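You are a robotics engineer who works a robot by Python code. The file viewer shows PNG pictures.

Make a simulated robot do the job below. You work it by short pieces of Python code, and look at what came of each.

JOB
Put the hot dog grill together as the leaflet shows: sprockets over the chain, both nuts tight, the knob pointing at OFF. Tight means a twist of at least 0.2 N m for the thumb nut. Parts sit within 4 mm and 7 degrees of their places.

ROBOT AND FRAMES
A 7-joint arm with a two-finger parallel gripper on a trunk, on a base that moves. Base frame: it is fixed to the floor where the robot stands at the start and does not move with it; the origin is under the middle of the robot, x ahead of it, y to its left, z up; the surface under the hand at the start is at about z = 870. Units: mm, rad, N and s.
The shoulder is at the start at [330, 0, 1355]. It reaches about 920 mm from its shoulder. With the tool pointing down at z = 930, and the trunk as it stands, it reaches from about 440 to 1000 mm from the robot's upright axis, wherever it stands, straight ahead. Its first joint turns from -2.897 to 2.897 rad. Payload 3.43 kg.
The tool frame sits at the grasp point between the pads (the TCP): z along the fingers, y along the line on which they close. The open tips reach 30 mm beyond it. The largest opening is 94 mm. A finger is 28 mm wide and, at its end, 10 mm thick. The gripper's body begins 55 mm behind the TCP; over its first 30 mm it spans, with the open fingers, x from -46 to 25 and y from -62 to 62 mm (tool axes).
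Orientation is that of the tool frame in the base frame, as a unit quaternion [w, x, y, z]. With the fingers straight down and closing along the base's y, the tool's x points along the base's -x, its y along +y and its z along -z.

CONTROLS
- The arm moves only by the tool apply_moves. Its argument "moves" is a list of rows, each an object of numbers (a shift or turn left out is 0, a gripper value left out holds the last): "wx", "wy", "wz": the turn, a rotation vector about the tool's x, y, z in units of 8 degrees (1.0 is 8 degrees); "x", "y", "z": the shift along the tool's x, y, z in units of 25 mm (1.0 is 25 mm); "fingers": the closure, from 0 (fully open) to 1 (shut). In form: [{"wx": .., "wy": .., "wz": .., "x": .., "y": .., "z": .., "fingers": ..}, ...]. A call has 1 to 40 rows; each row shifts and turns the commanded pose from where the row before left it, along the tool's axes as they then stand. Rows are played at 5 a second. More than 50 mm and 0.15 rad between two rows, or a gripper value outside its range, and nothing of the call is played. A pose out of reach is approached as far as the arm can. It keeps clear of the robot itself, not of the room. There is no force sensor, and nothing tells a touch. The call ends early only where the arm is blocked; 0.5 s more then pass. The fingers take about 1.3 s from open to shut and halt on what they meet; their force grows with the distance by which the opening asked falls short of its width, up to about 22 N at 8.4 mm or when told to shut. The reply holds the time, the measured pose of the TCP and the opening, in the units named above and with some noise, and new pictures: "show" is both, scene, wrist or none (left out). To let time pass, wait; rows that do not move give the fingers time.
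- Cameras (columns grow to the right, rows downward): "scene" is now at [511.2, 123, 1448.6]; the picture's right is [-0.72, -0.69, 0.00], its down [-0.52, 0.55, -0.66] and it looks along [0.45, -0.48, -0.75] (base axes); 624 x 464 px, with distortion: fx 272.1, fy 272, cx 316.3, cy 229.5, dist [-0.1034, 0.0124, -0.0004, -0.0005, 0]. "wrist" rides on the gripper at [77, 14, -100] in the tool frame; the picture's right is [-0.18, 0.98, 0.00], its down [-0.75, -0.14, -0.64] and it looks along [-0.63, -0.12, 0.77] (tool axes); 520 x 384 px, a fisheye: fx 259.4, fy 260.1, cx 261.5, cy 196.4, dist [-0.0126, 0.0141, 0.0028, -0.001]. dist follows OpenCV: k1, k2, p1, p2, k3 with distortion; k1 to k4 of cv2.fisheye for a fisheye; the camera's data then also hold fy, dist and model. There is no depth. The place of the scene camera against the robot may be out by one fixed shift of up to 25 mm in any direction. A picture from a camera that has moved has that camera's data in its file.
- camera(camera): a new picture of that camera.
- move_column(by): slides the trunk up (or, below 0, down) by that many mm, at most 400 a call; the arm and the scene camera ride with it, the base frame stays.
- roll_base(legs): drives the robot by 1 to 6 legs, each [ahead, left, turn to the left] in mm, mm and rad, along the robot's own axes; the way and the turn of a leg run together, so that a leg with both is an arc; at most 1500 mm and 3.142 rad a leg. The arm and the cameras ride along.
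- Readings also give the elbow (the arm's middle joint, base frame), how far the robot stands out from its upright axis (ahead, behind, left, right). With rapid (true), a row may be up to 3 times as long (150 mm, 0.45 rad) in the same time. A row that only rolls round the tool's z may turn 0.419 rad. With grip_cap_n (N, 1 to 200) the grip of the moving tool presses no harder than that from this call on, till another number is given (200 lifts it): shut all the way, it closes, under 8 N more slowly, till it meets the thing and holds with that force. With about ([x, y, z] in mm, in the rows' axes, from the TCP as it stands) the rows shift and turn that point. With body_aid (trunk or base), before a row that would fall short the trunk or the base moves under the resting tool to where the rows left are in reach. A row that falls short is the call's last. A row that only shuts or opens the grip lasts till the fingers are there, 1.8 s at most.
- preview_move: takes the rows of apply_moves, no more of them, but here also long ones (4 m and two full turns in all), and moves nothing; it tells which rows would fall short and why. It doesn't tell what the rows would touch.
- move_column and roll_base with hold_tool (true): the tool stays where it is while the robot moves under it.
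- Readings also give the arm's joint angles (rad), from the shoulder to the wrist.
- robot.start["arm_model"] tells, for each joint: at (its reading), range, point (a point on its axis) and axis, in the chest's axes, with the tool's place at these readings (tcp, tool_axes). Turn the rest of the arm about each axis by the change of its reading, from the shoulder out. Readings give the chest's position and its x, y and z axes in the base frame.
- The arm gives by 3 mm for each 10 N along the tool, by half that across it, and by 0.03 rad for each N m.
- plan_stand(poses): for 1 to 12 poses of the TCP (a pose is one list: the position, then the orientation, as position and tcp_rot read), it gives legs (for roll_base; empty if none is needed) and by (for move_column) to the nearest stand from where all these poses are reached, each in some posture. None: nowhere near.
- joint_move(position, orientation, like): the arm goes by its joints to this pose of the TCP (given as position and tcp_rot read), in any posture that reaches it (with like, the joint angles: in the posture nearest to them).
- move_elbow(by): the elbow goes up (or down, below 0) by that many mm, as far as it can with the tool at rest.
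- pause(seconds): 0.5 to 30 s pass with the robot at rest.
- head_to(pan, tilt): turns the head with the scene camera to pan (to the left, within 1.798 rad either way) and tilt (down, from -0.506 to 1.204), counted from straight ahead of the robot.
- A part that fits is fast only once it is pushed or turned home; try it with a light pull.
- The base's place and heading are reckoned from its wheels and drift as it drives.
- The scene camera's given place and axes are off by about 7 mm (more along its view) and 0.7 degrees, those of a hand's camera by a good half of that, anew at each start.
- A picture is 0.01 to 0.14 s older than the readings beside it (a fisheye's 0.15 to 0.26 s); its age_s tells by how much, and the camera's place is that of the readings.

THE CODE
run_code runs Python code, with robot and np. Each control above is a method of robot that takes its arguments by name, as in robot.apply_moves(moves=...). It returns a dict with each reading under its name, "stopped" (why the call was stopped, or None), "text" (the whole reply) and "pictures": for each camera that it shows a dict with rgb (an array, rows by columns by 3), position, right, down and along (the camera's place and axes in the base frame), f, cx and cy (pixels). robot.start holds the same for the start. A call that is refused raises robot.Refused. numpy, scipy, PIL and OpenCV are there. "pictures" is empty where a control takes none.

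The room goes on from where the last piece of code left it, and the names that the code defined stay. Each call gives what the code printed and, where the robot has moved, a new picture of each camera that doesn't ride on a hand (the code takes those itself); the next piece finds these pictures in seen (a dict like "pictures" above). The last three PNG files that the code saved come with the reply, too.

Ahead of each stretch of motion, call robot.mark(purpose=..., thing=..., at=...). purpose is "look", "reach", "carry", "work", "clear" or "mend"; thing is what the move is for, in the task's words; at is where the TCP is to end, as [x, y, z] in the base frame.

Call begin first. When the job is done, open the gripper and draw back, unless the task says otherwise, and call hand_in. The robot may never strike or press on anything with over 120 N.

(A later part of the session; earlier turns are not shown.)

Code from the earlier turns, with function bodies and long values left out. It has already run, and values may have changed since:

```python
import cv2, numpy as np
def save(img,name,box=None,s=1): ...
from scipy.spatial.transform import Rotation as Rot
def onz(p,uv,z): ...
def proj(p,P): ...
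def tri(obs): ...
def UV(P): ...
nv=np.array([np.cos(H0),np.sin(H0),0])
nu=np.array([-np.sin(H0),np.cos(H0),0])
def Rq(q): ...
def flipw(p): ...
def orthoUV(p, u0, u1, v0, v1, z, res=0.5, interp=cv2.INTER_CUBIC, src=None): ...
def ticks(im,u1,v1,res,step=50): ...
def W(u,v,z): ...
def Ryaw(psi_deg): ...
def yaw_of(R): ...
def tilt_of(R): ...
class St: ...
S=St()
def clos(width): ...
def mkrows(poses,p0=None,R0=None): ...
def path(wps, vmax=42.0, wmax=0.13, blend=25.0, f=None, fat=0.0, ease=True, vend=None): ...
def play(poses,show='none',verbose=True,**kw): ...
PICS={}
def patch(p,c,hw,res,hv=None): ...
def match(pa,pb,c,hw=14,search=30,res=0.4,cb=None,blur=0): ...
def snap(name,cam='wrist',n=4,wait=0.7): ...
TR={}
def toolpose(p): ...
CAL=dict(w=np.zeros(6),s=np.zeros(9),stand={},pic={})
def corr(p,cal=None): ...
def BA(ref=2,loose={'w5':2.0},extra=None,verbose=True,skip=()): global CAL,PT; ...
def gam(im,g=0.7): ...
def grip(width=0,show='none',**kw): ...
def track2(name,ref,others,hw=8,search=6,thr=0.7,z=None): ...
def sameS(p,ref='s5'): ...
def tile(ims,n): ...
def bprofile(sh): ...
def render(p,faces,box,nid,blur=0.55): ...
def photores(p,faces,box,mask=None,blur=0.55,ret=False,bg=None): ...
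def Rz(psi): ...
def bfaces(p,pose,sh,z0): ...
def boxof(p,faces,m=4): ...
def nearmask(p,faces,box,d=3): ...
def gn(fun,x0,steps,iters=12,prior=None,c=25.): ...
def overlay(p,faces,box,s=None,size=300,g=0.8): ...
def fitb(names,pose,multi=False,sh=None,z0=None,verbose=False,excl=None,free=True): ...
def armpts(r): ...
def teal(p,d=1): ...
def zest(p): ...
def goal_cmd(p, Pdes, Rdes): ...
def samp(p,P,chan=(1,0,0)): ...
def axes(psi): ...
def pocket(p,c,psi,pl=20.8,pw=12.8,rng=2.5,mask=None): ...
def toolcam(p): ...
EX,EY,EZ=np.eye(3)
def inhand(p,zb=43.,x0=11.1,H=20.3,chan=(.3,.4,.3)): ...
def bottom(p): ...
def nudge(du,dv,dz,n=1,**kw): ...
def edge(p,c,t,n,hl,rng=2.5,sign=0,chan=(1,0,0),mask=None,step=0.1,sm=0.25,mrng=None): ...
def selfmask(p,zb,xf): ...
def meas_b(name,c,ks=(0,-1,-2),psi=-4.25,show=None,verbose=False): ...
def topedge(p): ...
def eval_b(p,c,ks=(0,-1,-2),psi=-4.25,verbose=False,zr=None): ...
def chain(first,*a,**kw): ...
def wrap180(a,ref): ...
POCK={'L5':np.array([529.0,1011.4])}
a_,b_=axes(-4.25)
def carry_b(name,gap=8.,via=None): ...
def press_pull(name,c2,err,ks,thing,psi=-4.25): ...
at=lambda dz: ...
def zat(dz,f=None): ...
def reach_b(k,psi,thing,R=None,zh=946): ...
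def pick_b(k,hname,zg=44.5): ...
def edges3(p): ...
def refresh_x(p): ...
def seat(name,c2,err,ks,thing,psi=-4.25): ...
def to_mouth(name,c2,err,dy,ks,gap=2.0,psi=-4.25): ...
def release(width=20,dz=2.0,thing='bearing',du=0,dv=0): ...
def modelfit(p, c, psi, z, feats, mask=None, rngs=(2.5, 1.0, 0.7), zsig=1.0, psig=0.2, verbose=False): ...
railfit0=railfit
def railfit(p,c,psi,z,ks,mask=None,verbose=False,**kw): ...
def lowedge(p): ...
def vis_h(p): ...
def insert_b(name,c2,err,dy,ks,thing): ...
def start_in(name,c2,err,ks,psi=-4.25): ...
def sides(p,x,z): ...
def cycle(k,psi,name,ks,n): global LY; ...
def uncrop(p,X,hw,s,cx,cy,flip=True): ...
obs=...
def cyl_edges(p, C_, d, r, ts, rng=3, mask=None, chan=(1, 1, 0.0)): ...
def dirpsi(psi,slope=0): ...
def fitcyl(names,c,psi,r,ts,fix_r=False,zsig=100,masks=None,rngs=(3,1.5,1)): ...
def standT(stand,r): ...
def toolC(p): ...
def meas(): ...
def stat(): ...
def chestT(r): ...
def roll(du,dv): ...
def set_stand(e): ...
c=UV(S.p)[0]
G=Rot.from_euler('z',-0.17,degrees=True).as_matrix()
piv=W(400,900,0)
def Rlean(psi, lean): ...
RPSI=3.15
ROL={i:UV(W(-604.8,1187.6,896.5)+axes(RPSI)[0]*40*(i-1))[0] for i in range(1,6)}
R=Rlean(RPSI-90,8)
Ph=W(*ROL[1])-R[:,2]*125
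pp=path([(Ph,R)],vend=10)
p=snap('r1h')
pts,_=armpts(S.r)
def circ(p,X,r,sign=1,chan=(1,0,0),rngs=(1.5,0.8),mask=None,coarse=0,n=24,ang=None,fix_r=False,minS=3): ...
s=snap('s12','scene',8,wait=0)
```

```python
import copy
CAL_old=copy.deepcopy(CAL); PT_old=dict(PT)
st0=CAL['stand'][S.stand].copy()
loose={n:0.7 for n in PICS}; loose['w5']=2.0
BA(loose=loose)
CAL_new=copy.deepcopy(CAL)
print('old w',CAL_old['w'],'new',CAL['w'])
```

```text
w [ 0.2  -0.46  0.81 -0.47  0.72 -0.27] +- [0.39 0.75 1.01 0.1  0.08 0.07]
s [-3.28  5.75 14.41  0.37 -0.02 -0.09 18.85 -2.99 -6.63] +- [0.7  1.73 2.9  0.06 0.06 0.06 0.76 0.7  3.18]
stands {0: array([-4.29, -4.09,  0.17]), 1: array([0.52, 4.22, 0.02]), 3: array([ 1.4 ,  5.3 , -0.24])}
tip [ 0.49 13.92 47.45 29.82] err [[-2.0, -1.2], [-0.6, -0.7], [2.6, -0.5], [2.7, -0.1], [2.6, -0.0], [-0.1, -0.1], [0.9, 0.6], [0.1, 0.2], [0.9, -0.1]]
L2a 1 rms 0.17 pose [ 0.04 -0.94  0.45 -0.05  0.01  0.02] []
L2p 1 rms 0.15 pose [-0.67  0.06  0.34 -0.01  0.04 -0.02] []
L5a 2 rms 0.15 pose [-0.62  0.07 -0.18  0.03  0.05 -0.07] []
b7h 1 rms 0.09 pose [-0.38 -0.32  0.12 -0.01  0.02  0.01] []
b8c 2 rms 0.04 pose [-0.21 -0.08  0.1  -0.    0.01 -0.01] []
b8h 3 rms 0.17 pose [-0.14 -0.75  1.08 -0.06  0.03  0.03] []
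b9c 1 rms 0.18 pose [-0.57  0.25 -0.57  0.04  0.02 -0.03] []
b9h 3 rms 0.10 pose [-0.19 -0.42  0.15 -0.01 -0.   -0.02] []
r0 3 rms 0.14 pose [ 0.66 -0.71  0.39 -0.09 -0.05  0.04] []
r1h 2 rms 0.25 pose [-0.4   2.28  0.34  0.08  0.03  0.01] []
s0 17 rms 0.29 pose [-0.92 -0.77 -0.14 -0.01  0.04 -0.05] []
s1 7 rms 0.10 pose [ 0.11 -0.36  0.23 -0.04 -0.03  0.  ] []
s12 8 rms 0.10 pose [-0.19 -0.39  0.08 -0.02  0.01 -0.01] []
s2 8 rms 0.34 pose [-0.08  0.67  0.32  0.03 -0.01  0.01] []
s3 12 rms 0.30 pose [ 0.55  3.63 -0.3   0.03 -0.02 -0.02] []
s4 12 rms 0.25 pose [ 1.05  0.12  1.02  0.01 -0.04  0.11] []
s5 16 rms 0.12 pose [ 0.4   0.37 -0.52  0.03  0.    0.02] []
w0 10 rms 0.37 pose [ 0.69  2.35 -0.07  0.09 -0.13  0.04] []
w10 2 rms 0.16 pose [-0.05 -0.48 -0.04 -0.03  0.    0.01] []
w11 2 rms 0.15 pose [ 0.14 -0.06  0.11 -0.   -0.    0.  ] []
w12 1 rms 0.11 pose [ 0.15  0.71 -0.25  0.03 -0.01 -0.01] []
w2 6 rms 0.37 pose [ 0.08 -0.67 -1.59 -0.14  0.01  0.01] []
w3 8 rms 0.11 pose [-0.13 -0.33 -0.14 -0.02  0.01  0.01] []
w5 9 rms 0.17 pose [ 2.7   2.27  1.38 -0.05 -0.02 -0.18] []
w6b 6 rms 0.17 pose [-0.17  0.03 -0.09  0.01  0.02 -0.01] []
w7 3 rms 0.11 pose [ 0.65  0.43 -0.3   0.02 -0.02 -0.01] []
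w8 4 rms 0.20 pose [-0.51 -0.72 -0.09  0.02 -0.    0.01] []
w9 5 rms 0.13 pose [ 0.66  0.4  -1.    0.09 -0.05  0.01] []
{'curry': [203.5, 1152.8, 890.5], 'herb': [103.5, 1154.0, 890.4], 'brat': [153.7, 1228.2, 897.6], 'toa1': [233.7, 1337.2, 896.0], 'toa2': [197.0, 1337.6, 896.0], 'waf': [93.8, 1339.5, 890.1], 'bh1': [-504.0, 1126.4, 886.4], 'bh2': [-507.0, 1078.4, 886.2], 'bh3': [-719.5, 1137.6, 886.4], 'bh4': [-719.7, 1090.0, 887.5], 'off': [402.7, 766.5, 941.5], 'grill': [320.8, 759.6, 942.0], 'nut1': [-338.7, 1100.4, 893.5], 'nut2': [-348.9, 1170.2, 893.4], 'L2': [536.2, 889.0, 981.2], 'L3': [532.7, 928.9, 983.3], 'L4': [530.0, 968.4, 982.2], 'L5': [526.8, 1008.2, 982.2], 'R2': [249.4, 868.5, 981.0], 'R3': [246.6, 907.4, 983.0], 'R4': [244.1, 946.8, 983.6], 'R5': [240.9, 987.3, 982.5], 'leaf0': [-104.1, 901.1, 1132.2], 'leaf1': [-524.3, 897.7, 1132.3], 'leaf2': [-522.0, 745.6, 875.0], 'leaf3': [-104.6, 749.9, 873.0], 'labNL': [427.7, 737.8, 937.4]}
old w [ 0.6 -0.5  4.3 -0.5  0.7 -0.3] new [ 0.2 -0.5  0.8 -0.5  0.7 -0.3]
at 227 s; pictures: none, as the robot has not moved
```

```python
np.set_printoptions(precision=2)
new=CAL['stand'][3].copy(); CAL['stand'][3]=st0; set_stand(new); stat()
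acc={'L':[],'R':[]}
for n,p in PICS.items():
    if len(n)>2 and n[0] in 'LR' and n[1] in '2345' and n[2] in 'ami':
        k=int(n[1]); ks=(0,-1,-2) if k>2 else (0,-1); ks=[x for x in ks if x<0 or n[2]=='a']
        c_,ps,z2=railfit0(p,POCK[n[:2]]+[0,-2],-4.25,983,ks,teal(p),zsig=1.5)
        acc[n[0]].append(np.r_[UV(W(*c_,0)+a_*40*(3-k))[0][:2],ps,z2])
for k,v in acc.items(): v=np.array(v); print(k,len(v),np.median(v,0),v.std(0))
L3=np.median(acc['L'],0); R3=np.median(acc['R'],0); d=L3[:2]-R3[:2]; print(np.linalg.norm(d),np.degrees(np.arctan2(d[1],d[0])))
obs=[(corr(PICS[n]),uv) for n,(_,uv) in zip(('b8h','b8c','w7','w9','w6b','w5'),obs)]
X,e=tri(obs); TIP1=UV(X)[0]; print('tip',TIP1,e)
print(fitcyl(['b8h','b8c','w7','w9','w6b','w5'],(-603,1186,898),3.1,12.5,np.arange(-90,110,20)))
p=PICS['r1h']; tm=teal(p,2)
for i in (1,3,4,5): print(i,fitcyl(['r1h'],ROL[i]+[0,0,1.5],3.1,12.5,np.arange(-110,85,15),fix_r=True,zsig=0.01,masks=[tm]))
print(fitcyl(['r1h'],ROL[1]+[0,0,1.5],3.1,12.5,np.arange(-110,85,15),zsig=0.01,masks=[tm]))
save(gam(ticks(orthoUV(corr(p),-790,-690,1165,1230,898,0.1),-690,1230,0.1,10)),'a.png')
save(gam(ticks(orthoUV(corr(PICS['b8h']),-530,-430,1150,1215,898,0.1),-430,1215,0.1,10)),'b.png')
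```

```text
t227.2 meas [-605.41 1166.39 1018.  ] yaw -86.97 tilt 0.73 7.74 meas-cmd [-1.79 -1.31 -2.28] dyaw 0.12 grip 44.2 elbow [-286.81 1072.   1261.5 ] chest z 1358.2 q [0.01, 1.3, 1.56, 1.27, -1.18, -1.48, 0.22]
L 12 [535.13 929.02  -4.25 982.81] [0.82 0.63 0.64 0.84]
R 12 [247.52 907.95  -4.27 982.43] [0.7  0.7  0.05 2.65]
288.376271073572 4.19105049199563
tip [-456.66 1177.83  897.73] [0.2, 0.0, 0.7, 0.5, 0.5, 0.7]
(array([-602.98, 1186.33,  897.08]), np.float64(3.1072353964390738), np.float64(12.626804530208025), 115, np.float64(0.2556609193475007))
1 (array([-604.89, 1185.98,  898.  ]), np.float64(2.9578299551037976), np.float64(12.499930030613058), 26, np.float64(0.09553295855352685))
3 (array([-600.52, 1265.31,  898.  ]), np.float64(2.9735370524905385), np.float64(12.500291465340158), 23, np.float64(0.14320949641256014))
4 (array([-598.33, 1305.06,  898.  ]), np.float64(2.881175445192604), np.float64(12.500539186781465), 26, np.float64(0.11081423512492858))
5 (array([-596.14, 1344.88,  898.  ]), np.float64(2.884280764319897), np.float64(12.500333758625684), 26, np.float64(0.09792518106380825))
(array([-604.89, 1185.98,  898.  ]), np.float64(2.957739273535267), np.float64(12.492955755734634), 26, np.float64(0.09525667622389897))
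at 227 s; pictures: a.png, b.png
```

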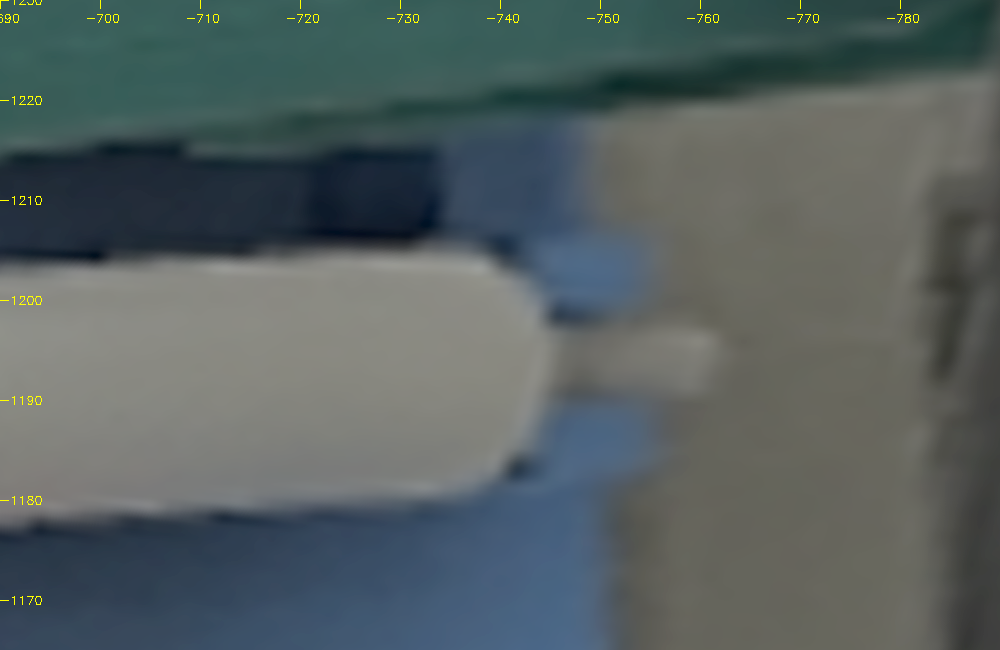

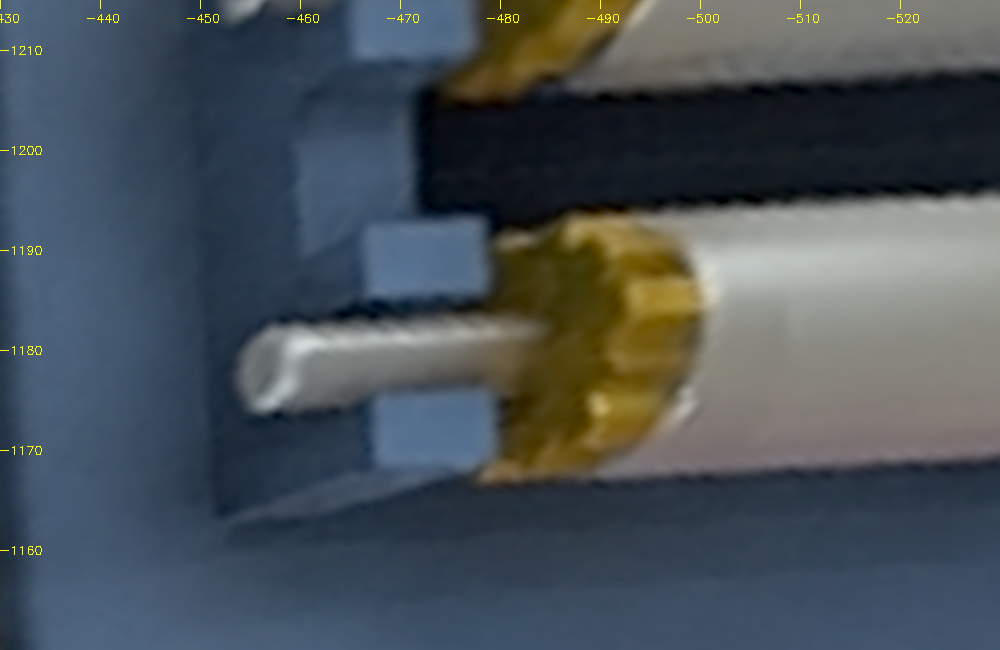

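```python
ZR=982.7; GPSI=-4.23; a_,b_=axes(GPSI); GC=np.array([391.3,918.5])
for i in range(1,6):
    POCK['L%d'%i]=UV(W(*GC,0)+b_*144.1+a_*40*(i-3))[0][:2]; POCK['R%d'%i]=UV(W(*GC,0)-b_*144.1+a_*40*(i-3))[0][:2]
ZROL=897.7; RPSI=3.0; ROL={i:UV(W(-607.2,1186.3,ZROL)+axes(RPSI)[0]*40*(i-1))[0] for i in range(1,6)}
def fused(p):
    pt,Rt=toolC(p); A_,t_=standT(p['stand'],p['r']); return 0.5*(pt+A_@np.array(p['r']['position'])+t_),Rt
def roller_at_hover(p,i):
    c,psi,r,N,e=fitcyl([p['name']],ROL[i],RPSI,12.5,np.arange(-110,85,15),fix_r=True,zsig=0.01,masks=[teal(p,2)])
    d=dirpsi(psi); pc=corr(p); C_=W(*c); w_=np.array(pc['position'])-C_; w_-=d*(w_@d); w_/=np.linalg.norm(w_); n=np.cross(d,w_)
    o=[edge(pc,C_-d*125.3+(w_*np.cos(t)+n*np.sin(t))*12.5,n,d,0.8,5,1,(1,0,0))for t in np.radians([-42,-33,33,42])]
    o=[x[0] for x in o if x[0] is not None and x[1]>6]; print('roller',c,'psi %.2f'%psi,N,'%.2f'%e,'end',np.round(o,2))
    return c,psi,(np.median(o) if o else 0.)
c,psi,o=roller_at_hover(PICS['r1h'],1)
```

```text
roller [-607.21 1186.13  897.7 ] psi 2.96 26 0.11 end [ 0.21 -1.06 -1.49 -1.26]
at 227 s; pictures: none, as the robot has not moved
```

```python
HR=dict(z=22.5)
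def roller_pre(p,i,c,psi,o,lean):
    C_=W(*c)+dirpsi(psi)*(o+0.6); pt,Rt=toolC(p); Rd=Rlean(psi-90,lean)
    Rc=Rot.from_euler('z',np.radians(yaw_of(Rd)-yaw_of(Rt))).as_matrix()@S.R
    off=fused(p)[0]-S.p; off[:2]=(pt-S.p)[:2]
    Pc=C_-Rc[:,2]*54-off
    play(path([(Pc,Rc)],vmax=25,vend=6,f=clos(30)))
    p2=snap('r%dp'%i); c2,ps2,r,N,e=fitcyl([p2['name']],UV(C_)[0],psi,12.5,np.arange(25,75,10),fix_r=True,zsig=0.01,masks=[teal(p2,2)])
    pt,Rt=toolC(p2); loc=Rt.T@(W(*c2)-pt); print('roller in tool frame',loc,'psi %.2f'%ps2,N,'%.2f'%e,'fused',Rt.T@(C_-fused(p2)[0]))
    return C_,loc,p2
C1,loc,p2=roller_pre(PICS['r1h'],1,c,psi,o,8); save(flipw(p2),'a.png',None,2)
```

```text
t228.7 meas [-607.92 1180.13  950.6 ] yaw -86.97 tilt 0.73 7.74 meas-cmd [-0.09 -0.25 -3.47] dyaw 0.24 grip 30.2 elbow [-301.82 1059.9  1230.1 ] chest z 1357.6 q [0.06, 1.22, 1.59, 1.11, -1.13, -1.36, 0.3]
roller in tool frame [ 0.88 -2.05 53.87] psi 3.11 10 0.06 fused [ 0.24 -1.48 53.57]
at 229 s; pictures: scene, a.png
```

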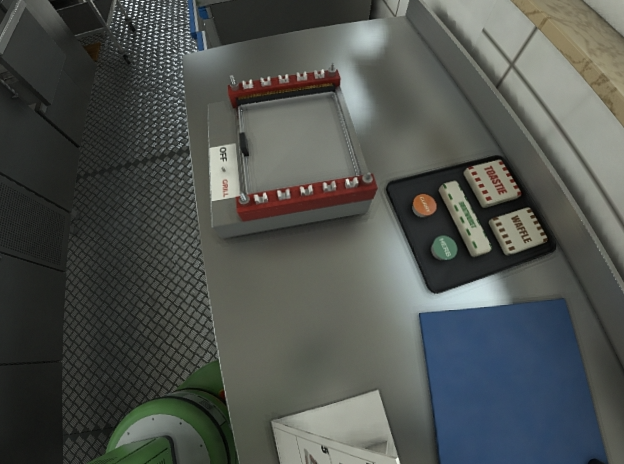

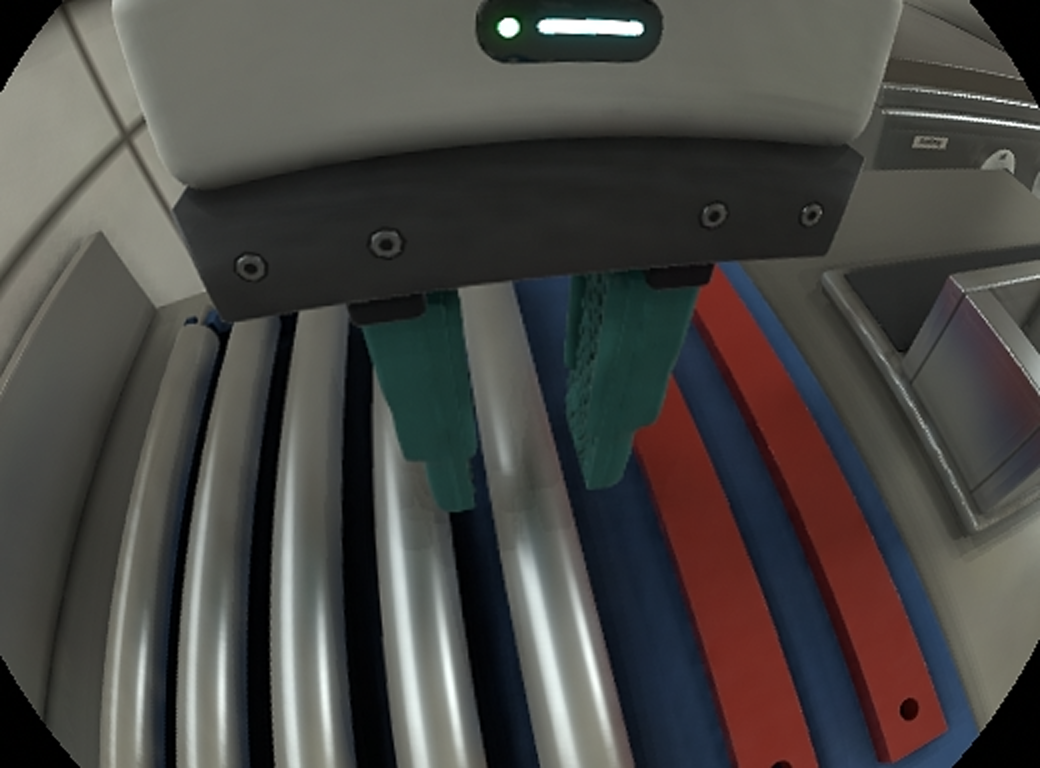

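```python
def roller_grip(i,C_,loc,p2):
    fz=(toolC(p2)[1].T@(C_-fused(p2)[0]))
    P1=S.p+S.R@np.array([fz[0]*0.5,loc[1]+0.1,8]); P2=S.p+S.R@np.array([fz[0]*0.5,loc[1]+0.1,fz[2]-HR['z']])
    play(path([(P1,S.R),(P2,S.R)],vmax=9,blend=0,vend=4))
    grip(0); p=snap('r%dc'%i,wait=0.5); pt,Rt=fused(p); l=Rt.T@(C_-pt)
    HR['loc']=np.array([0.5*(l[0]+fz[0]*0.5),-0.1,l[2]]); HR['dir']=Rt.T@dirpsi(RPSI); print('in hand',l,HR)
    return p
def roller_inhand(p):
    q=toolcam(p); A_=[];y=[]; C_=HR['loc']*[0,1,1]
    for t,sd,o,nn in cyl_edges(q,C_,EX,12.5,np.arange(22,80,8),2.5,None,(1,1,1)):
        A_.append([nn[1],nn[2]]); y.append(o)
    A_=np.array(A_);y=np.array(y); return len(y),np.round(y,1)
p=roller_grip(1,C1,loc,p2); save(flipw(p),'a.png',None,2); print(roller_inhand(p))
```

```text
t230.1 meas [-606.85 1180.5   922.1 ] yaw -86.96 tilt 0.57 7.78 meas-cmd [ 0.73 -2.25 -0.94] dyaw 0.25 grip 30.2 elbow [-305.88 1056.74 1216.2 ] chest z 1357.7 q [0.08, 1.18, 1.6, 1.05, -1.1, -1.32, 0.32]
t230.9 meas [-606.22 1182.75  922.1 ] yaw -86.89 tilt 0.57 7.79 meas-cmd [ 1.37 -0.   -0.94] dyaw 0.31 grip 24.5 elbow [-306.14 1056.2  1213.9 ] chest z 1357.6 q [0.08, 1.18, 1.6, 1.05, -1.1, -1.32, 0.32]
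in hand [-1.34 -0.06 24.24] {'z': 22.5, 'loc': array([-0.61, -0.1 , 24.24]), 'dir': array([ 1., -0.,  0.])}
(16, array([ 0.3, -0.1,  0.3, -0.2,  0.2, -0.1,  0.2, -0.2,  0.2, -0.1,  0.2, -0.2,  0.2, -0.2,  0.2, -0.1]))
at 231 s; pictures: scene, a.png
```

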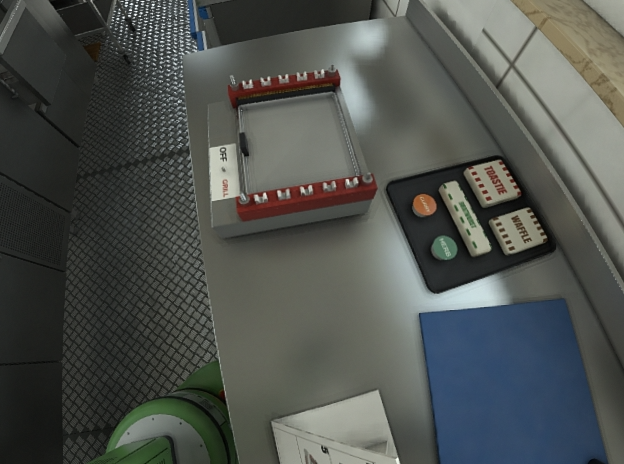

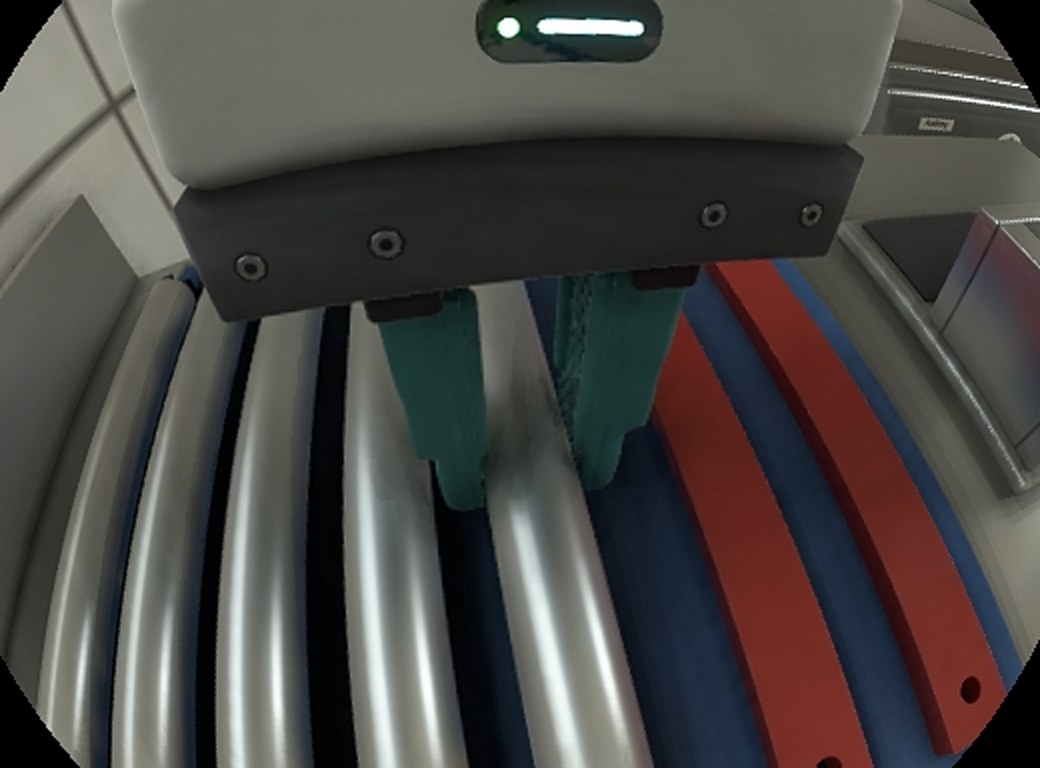

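```python
import inspect
stat()
print(HR)
print(POCK)
```

```text
t230.9 meas [-606.22 1182.75  922.1 ] yaw -86.89 tilt 0.57 7.79 meas-cmd [ 1.37 -0.   -0.94] dyaw 0.31 grip 24.5 elbow [-306.14 1056.2  1213.9 ] chest z 1357.6 q [0.08, 1.18, 1.6, 1.05, -1.1, -1.32, 0.32]
{'z': 22.5, 'loc': array([-0.61, -0.1 , 24.24]), 'dir': array([ 1., -0.,  0.])}
{'L5': array([ 529.11, 1008.91]), 'L1': array([540.91, 849.35]), 'L2': array([537.96, 889.24]), 'L3': array([535.01, 929.13]), 'L4': array([532.06, 969.02]), 'R1': array([253.49, 828.09]), 'R2': array([250.54, 867.98]), 'R3': array([247.59, 907.87]), 'R4': array([244.64, 947.76]), 'R5': array([241.69, 987.65])}
at 231 s; pictures: none, as the robot has not moved
```

```python
save(PICS['r1c']['rgb'],'a.png',s=2); save(PICS['r1h']['rgb'],'b.png',s=2); save(PICS['s12']['rgb'],'c.png',s=2)
print(PICS['r1c'].keys())
```

```text
dict_keys(['position', 'right', 'down', 'along', 'f', 'cx', 'cy', 'fy', 'dist', 'model', 'age_s', 'rgb', 'f32', 'cam', 'r', 'stand', 'name'])
at 231 s; pictures: a.png, b.png, c.png
```

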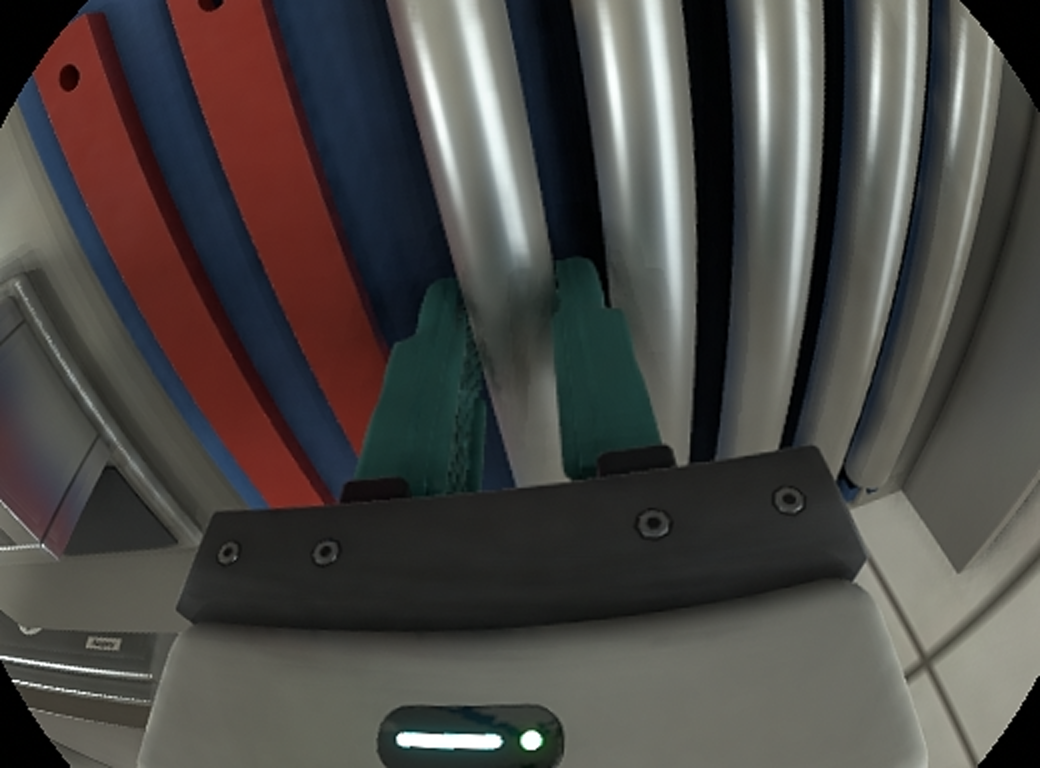

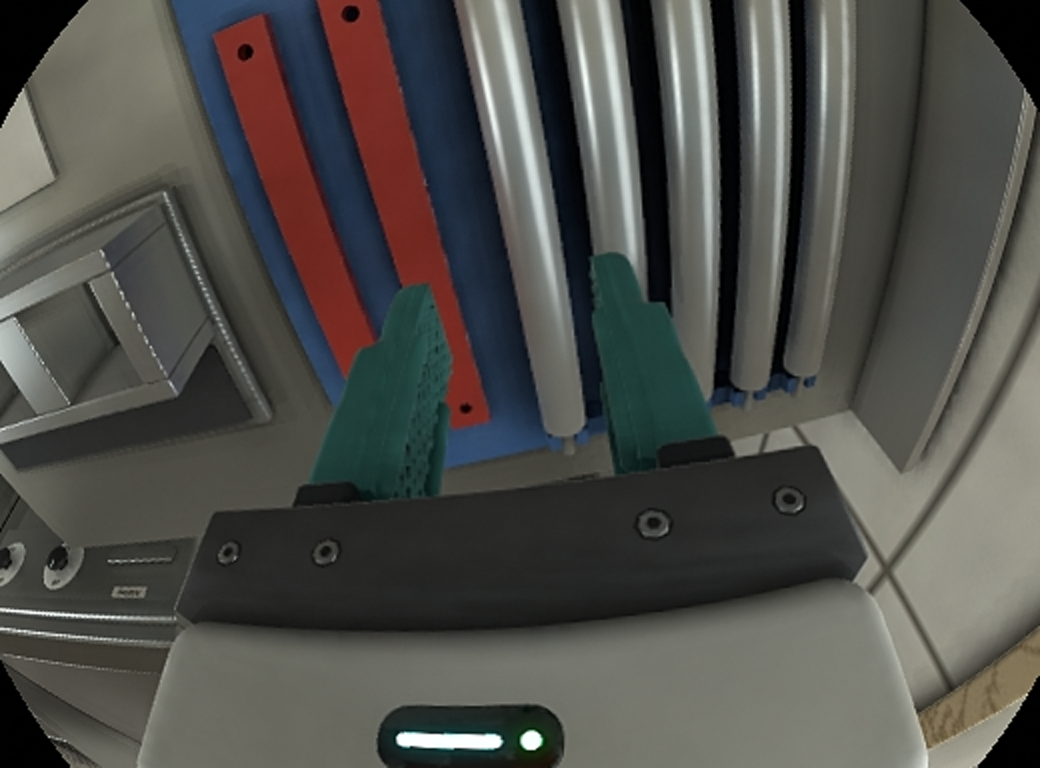

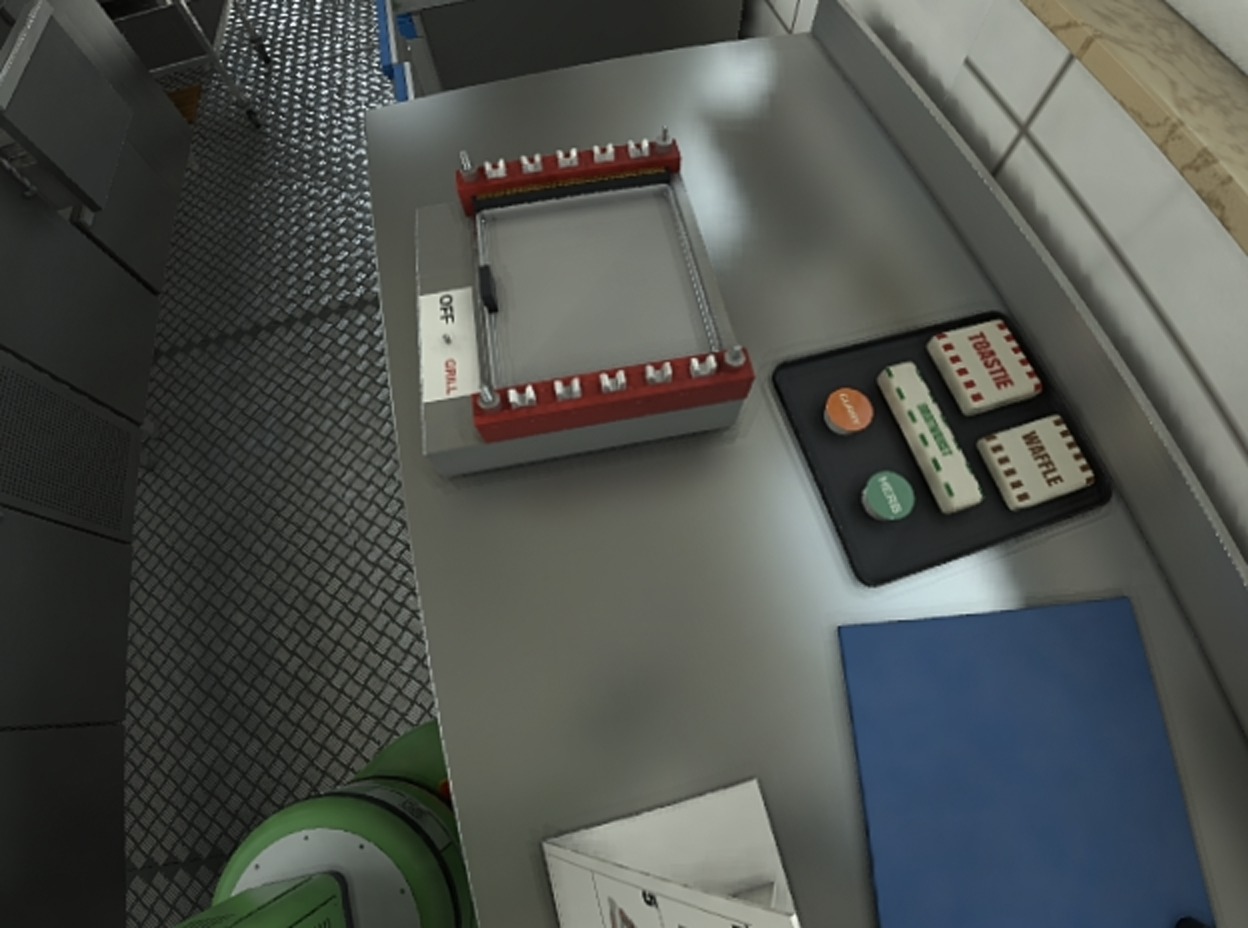

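```python
a_,b_=axes(GPSI)
def slotC(k): return W(GC[0],GC[1],987.0)+a_*40*(k-3)
def roller_pose(k,lean,dz=0,psi=None):
    R=Rlean((GPSI if psi is None else psi)-90,lean); return slotC(k)+EZ*dz-R@HR['loc'],R
P5,R5=roller_pose(5,20,0); print(UV(P5)[0], UV(slotC(5))[0])
robot.mark(purpose='carry',thing='roller 1',at=list(P5))
P0=S.p.copy(); R0=S.R.copy()
play(path([(P0+EZ*35,R0),(P0+W(40,-5,100),R0)],vmax=25,blend=15))
p=snap('r1l'); print(roller_inhand(p)); save(p['rgb'],'a.png',s=2)
```

```text
[ 386.61  990.15 1009.82] [385.4  998.28 987.  ]
t232.7 meas [-568.72 1176.53 1023.6 ] yaw -86.96 tilt 0.63 7.68 meas-cmd [-1.14 -1.22  0.56] dyaw 0.24 grip 24.4 elbow [-249.29 1077.86 1265.3 ] chest z 1358.2 q [-0.09, 1.31, 1.58, 1.35, -1.19, -1.48, 0.24]
(16, array([ 0.4, -0.1,  0.3, -0.1,  0.3, -0.1,  0.3, -0.2,  0.3, -0.1,  0.3, -0.1,  0.3, -0.2,  0.3, -0.2]))
at 233 s; pictures: scene, a.png
```

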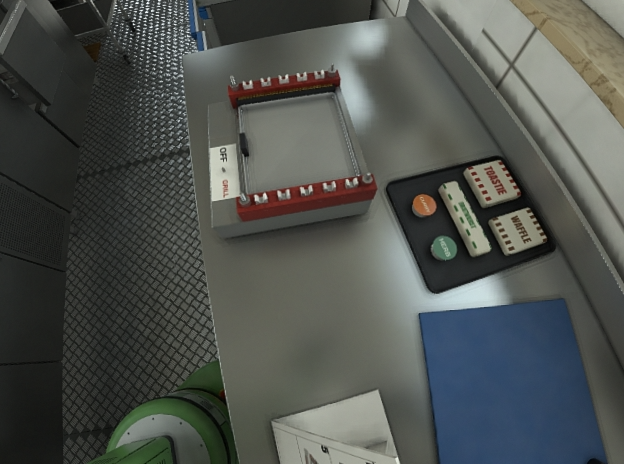

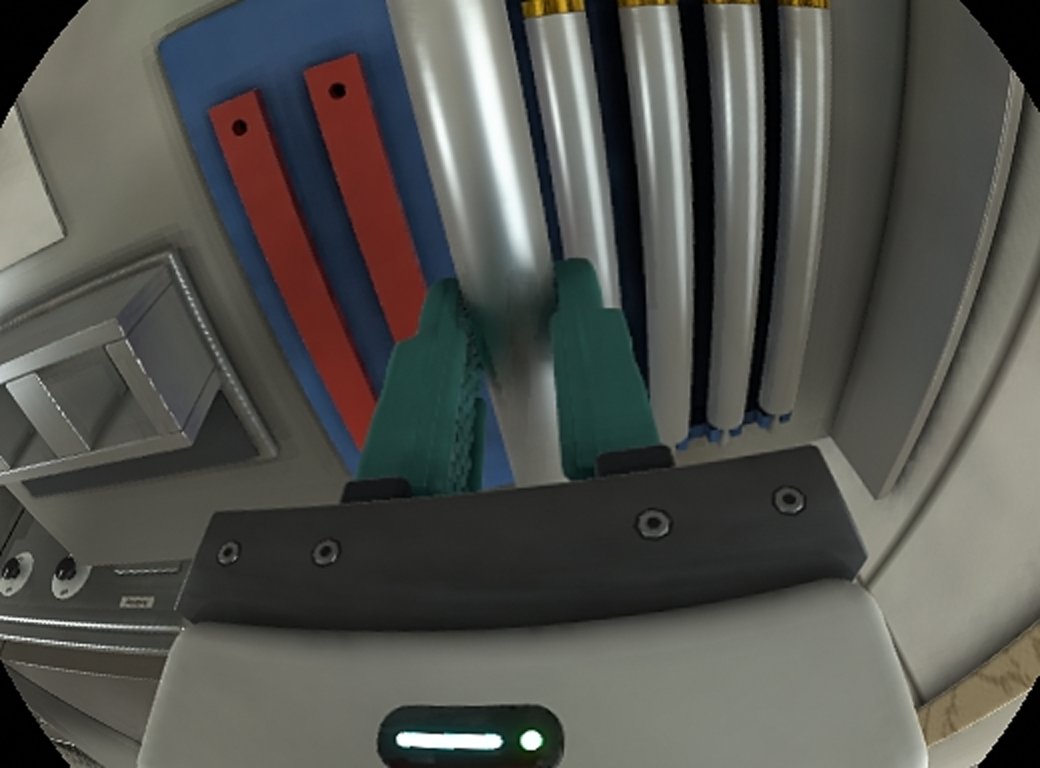

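```python
Ph,Rh=roller_pose(5,20,50)
wps=[(W(-300,1150,1075),Rlean(-88,10)),(W(100,1080,1085),Rlean(-92,16)),(Ph+W(-30,5,22),Rh),(Ph,Rh)]
poses=path(wps,vmax=45,blend=40)
pv=robot.preview_move(moves=mkrows(poses)); print(pv['text']); print(len(poses))
```

```text
every row is in reach
24
at 233 s; pictures: scene
```

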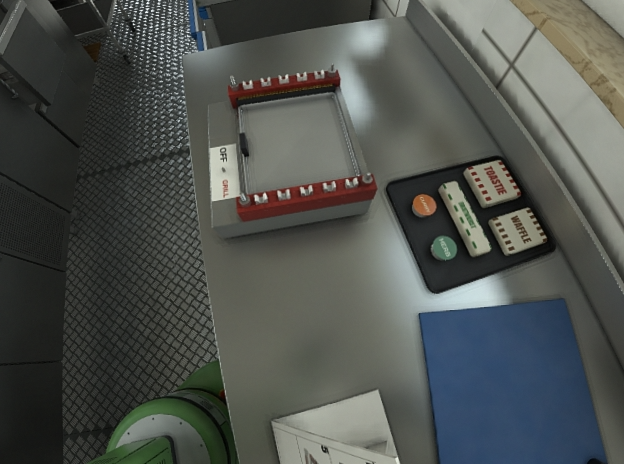

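```python
play(poses)
p=snap('r1a'); print(roller_inhand(p)); save(p['rgb'],'a.png',s=2)
ps=snap('s13','scene',wait=0); save(ps['rgb'],'b.png',box=(180,40,420,260),s=4)
```

```text
t238.2 meas [ 386.93  985.58 1064.  ] yaw -94.37 tilt -1.29 19.48 meas-cmd [ 0.32 -4.58  4.18] dyaw -0.14 grip 24.4 elbow [ 120.55  729.01 1285.7 ] chest z 1358.7 q [-1.63, 1.36, 1.46, 0.6, -1.68, -1.31, 2.74]
(6, array([0.4, 0.4, 0.3, 0.4, 0.3, 0.3]))
at 238 s; pictures: scene, a.png, b.png
```

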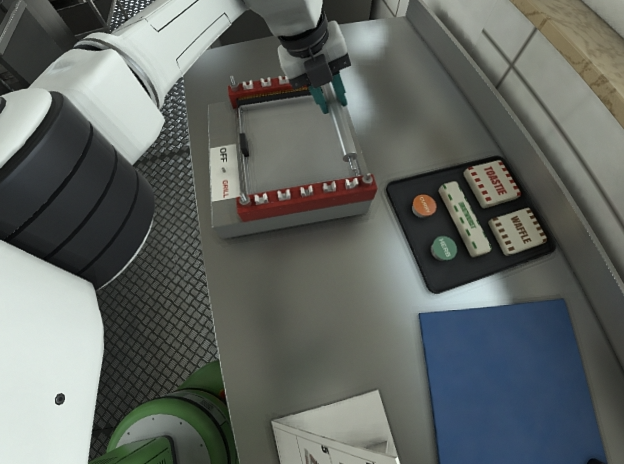

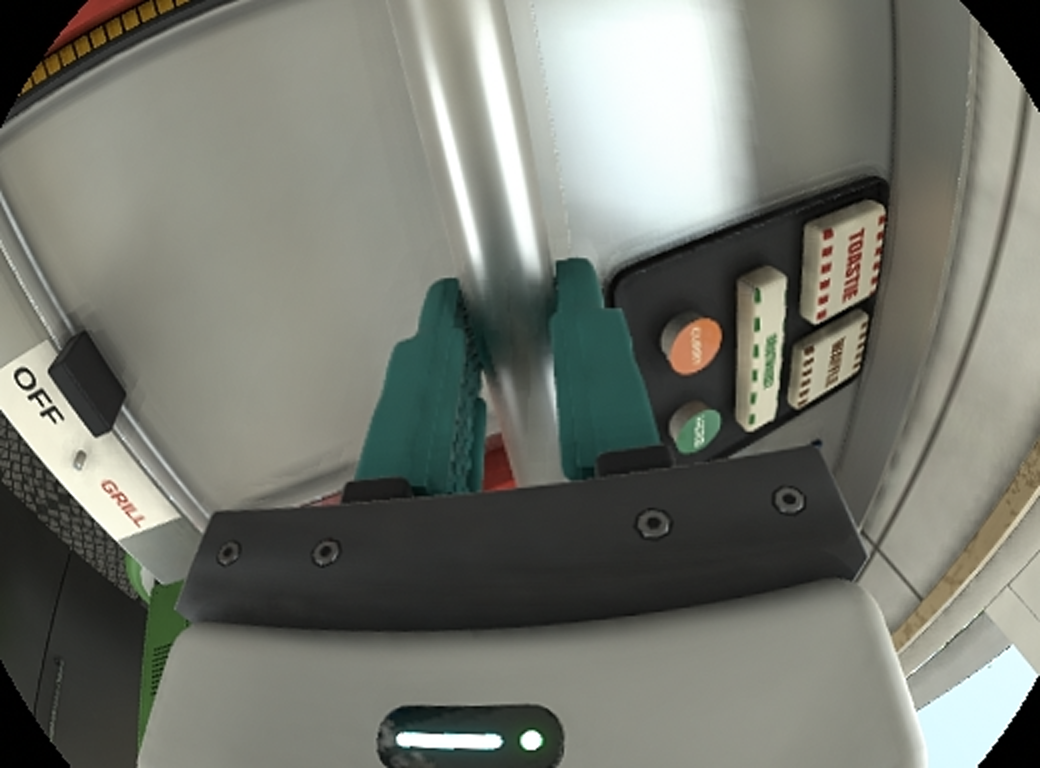

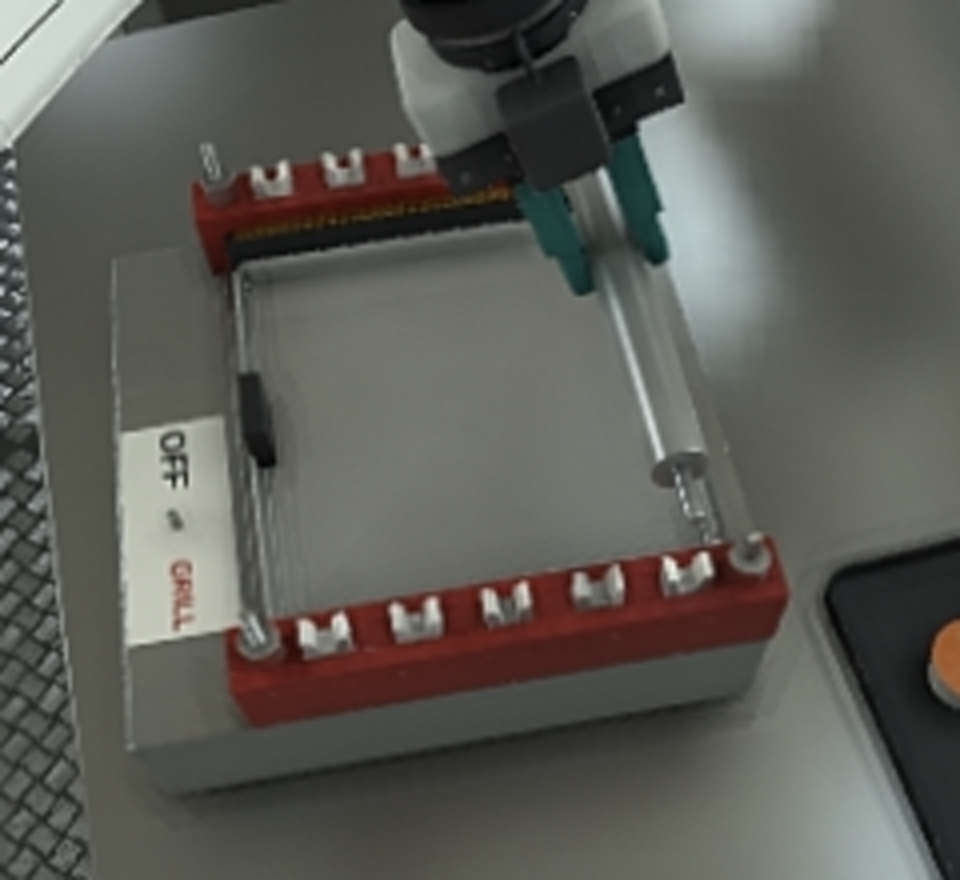

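```python
p=PICS['r1a']; pt,Rt=toolC(p); print(UV(pt)[0],yaw_of(Rt),tilt_of(Rt),'cmd',UV(S.p)[0])
print({k:(UV(v)[0].round(1) if np.ndim(v)==1 and len(v)==3 else v) for k,v in PT.items()})
```

```text
[ 387.54  986.96 1064.69] -94.21247201507947 (np.float64(-1.2917371888733327), np.float64(19.47120164813137)) cmd [ 386.61  990.15 1059.82]
{'curry': array([1126.2, -319.5,  890.5]), 'herb': array([1083.7, -410. ,  890.4]), 'brat': array([1172.4, -397.1,  897.6]), 'toa1': array([1305.3, -372.6,  896. ]), 'toa2': array([1289.7, -405.9,  896. ]), 'waf': array([1246.4, -499.6,  890.1]), 'bh1': array([ 793.9, -944.7,  886.4]), 'bh2': array([ 749.5, -926.5,  886.2]), 'bh3': array([  710.1, -1143.5,   886.4]), 'bh4': array([  667.2, -1122.9,   887.5]), 'off': array([865.4,  28.2, 941.5]), 'grill': array([823.5, -42.5, 942. ]), 'nut1': array([ 842.7, -784.6,  893.5]), 'nut2': array([ 901. , -824.1,  893.4]), 'L2': array([1033.8,   95. ,  981.2]), 'L3': array([1068.2,   74.4,  983.3]), 'L4': array([1102.6,   54.7,  982.2]), 'L5': array([1137. ,   34.6,  982.2]), 'R2': array([ 890.4, -154.2,  981. ]), 'R3': array([ 924.2, -173.7,  983. ]), 'R4': array([ 958.5, -193.1,  983.6]), 'R5': array([ 993.5, -213.6,  982.5]), 'leaf0': array([ 765.5, -486.5, 1132.2]), 'leaf1': array([ 579.3, -863.2, 1132.3]), 'leaf2': array([ 443.4, -794.8,  875. ]), 'leaf3': array([ 629.3, -421.1,  873. ]), 'labNL': array([850.5,  63.2, 937.4])}
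at 238 s; pictures: none, as the robot has not moved
```

```python
print({k:v.round(1).tolist() for k,v in PT.items() if k in ('off','grill','curry','herb','brat','toa1','toa2','waf')})
print({k:list(TR[k].keys()) for k in ('off','grill','curry','herb','brat','toa1','toa2','waf')})
pc=corr(p)
for k in ('off','grill','curry','herb','brat','toa1','toa2','waf'):
    X=PT[k]
    for ref in [n for n in TR[k] if PICS[n]['cam']=='wrist'][-3:]:
        pa=corr(PICS[ref]); Xr=UV(onz(pa,TR[k][ref],X[2]))[0]
        uv,sc=match(pa,pc,Xr,hw=14,search=8,res=0.3)
        if uv is not None: print(k,ref,'%.2f'%sc,(UV(onz(pc,uv,X[2]))[0]-X).round(1), (uv-proj(pc,W(*X))[0]).round(2))
im=ticks(orthoUV(pc,230,560,720,1060,960,0.35),560,1060,0.35); save(im,'a.png')
```

```text
{'curry': [203.5, 1152.8, 890.5], 'herb': [103.5, 1154.0, 890.4], 'brat': [153.7, 1228.2, 897.6], 'toa1': [233.7, 1337.2, 896.0], 'toa2': [197.0, 1337.6, 896.0], 'waf': [93.8, 1339.5, 890.1], 'off': [402.7, 766.5, 941.5], 'grill': [320.8, 759.6, 942.0]}
{'off': ['s5', 's0', 's1', 'w0', 'w10', 'w11', 's12', 'L2a', 'L2p', 'w12'], 'grill': ['s5', 's0', 's1', 'w0', 's12'], 'curry': ['w3', 'w5', 's3', 's4', 's5', 's12', 'L5a'], 'herb': ['w3', 'w5', 's3', 's4', 's5', 's1', 's2', 's12', 'L5a'], 'brat': ['w3', 'w5', 's3', 's4', 's5', 's0', 's1', 's2', 'w0', 's12'], 'toa1': ['w3', 'w5', 's3', 's5', 's0', 's1', 'w2', 's12'], 'toa2': ['w3', 'w5', 's3', 's4', 's5', 's1', 's2', 's12'], 'waf': ['w3', 's3', 's4', 's5', 's0', 's1', 's2', 'w0', 's12']}
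off L2a 0.98 [2.9 1.  0. ] [-1.15 -2.45]
off L2p 0.98 [2.9 1.  0. ] [-1.15 -2.45]
off w12 0.97 [3. 1. 0.] [-1.19 -2.49]
grill w0 0.93 [2.9 1.4 0. ] [-0.84 -1.91]
curry w3 0.86 [0.5 3.3 0. ] [ 1.67 -1.01]
curry w5 0.91 [0.4 3.3 0. ] [ 1.68 -1.  ]
curry L5a 0.92 [0.3 3.4 0. ] [ 1.69 -0.92]
herb w3 0.81 [-0.6  3.7  0. ] [ 1.64 -0.65]
herb w5 0.76 [-0.5  3.6  0. ] [ 1.6  -0.64]
herb L5a 0.87 [-0.5  3.9  0. ] [ 1.71 -0.7 ]
brat w3 0.94 [-1.3  5.   0. ] [ 1.98 -0.53]
brat w5 0.95 [-1.5  4.7  0. ] [ 1.84 -0.34]
brat w0 0.89 [-1.5  4.2  0. ] [ 1.65 -0.26]
toa1 w3 0.95 [-0.3  6.2  0. ] [ 1.98 -0.74]
toa1 w5 0.95 [-0.4  6.2  0. ] [ 1.97 -0.72]
toa1 w2 0.74 [0.1 6.2 0. ] [ 2.   -0.94]
toa2 w3 0.94 [-0.5  6.1  0. ] [ 1.89 -0.72]
toa2 w5 0.92 [-0.6  6.   0. ] [ 1.86 -0.69]
waf w3 0.86 [-1.4  5.9  0. ] [ 1.65 -0.52]
waf w0 0.85 [-1.2  6.   0. ] [ 1.69 -0.61]
at 238 s; pictures: a.png
```

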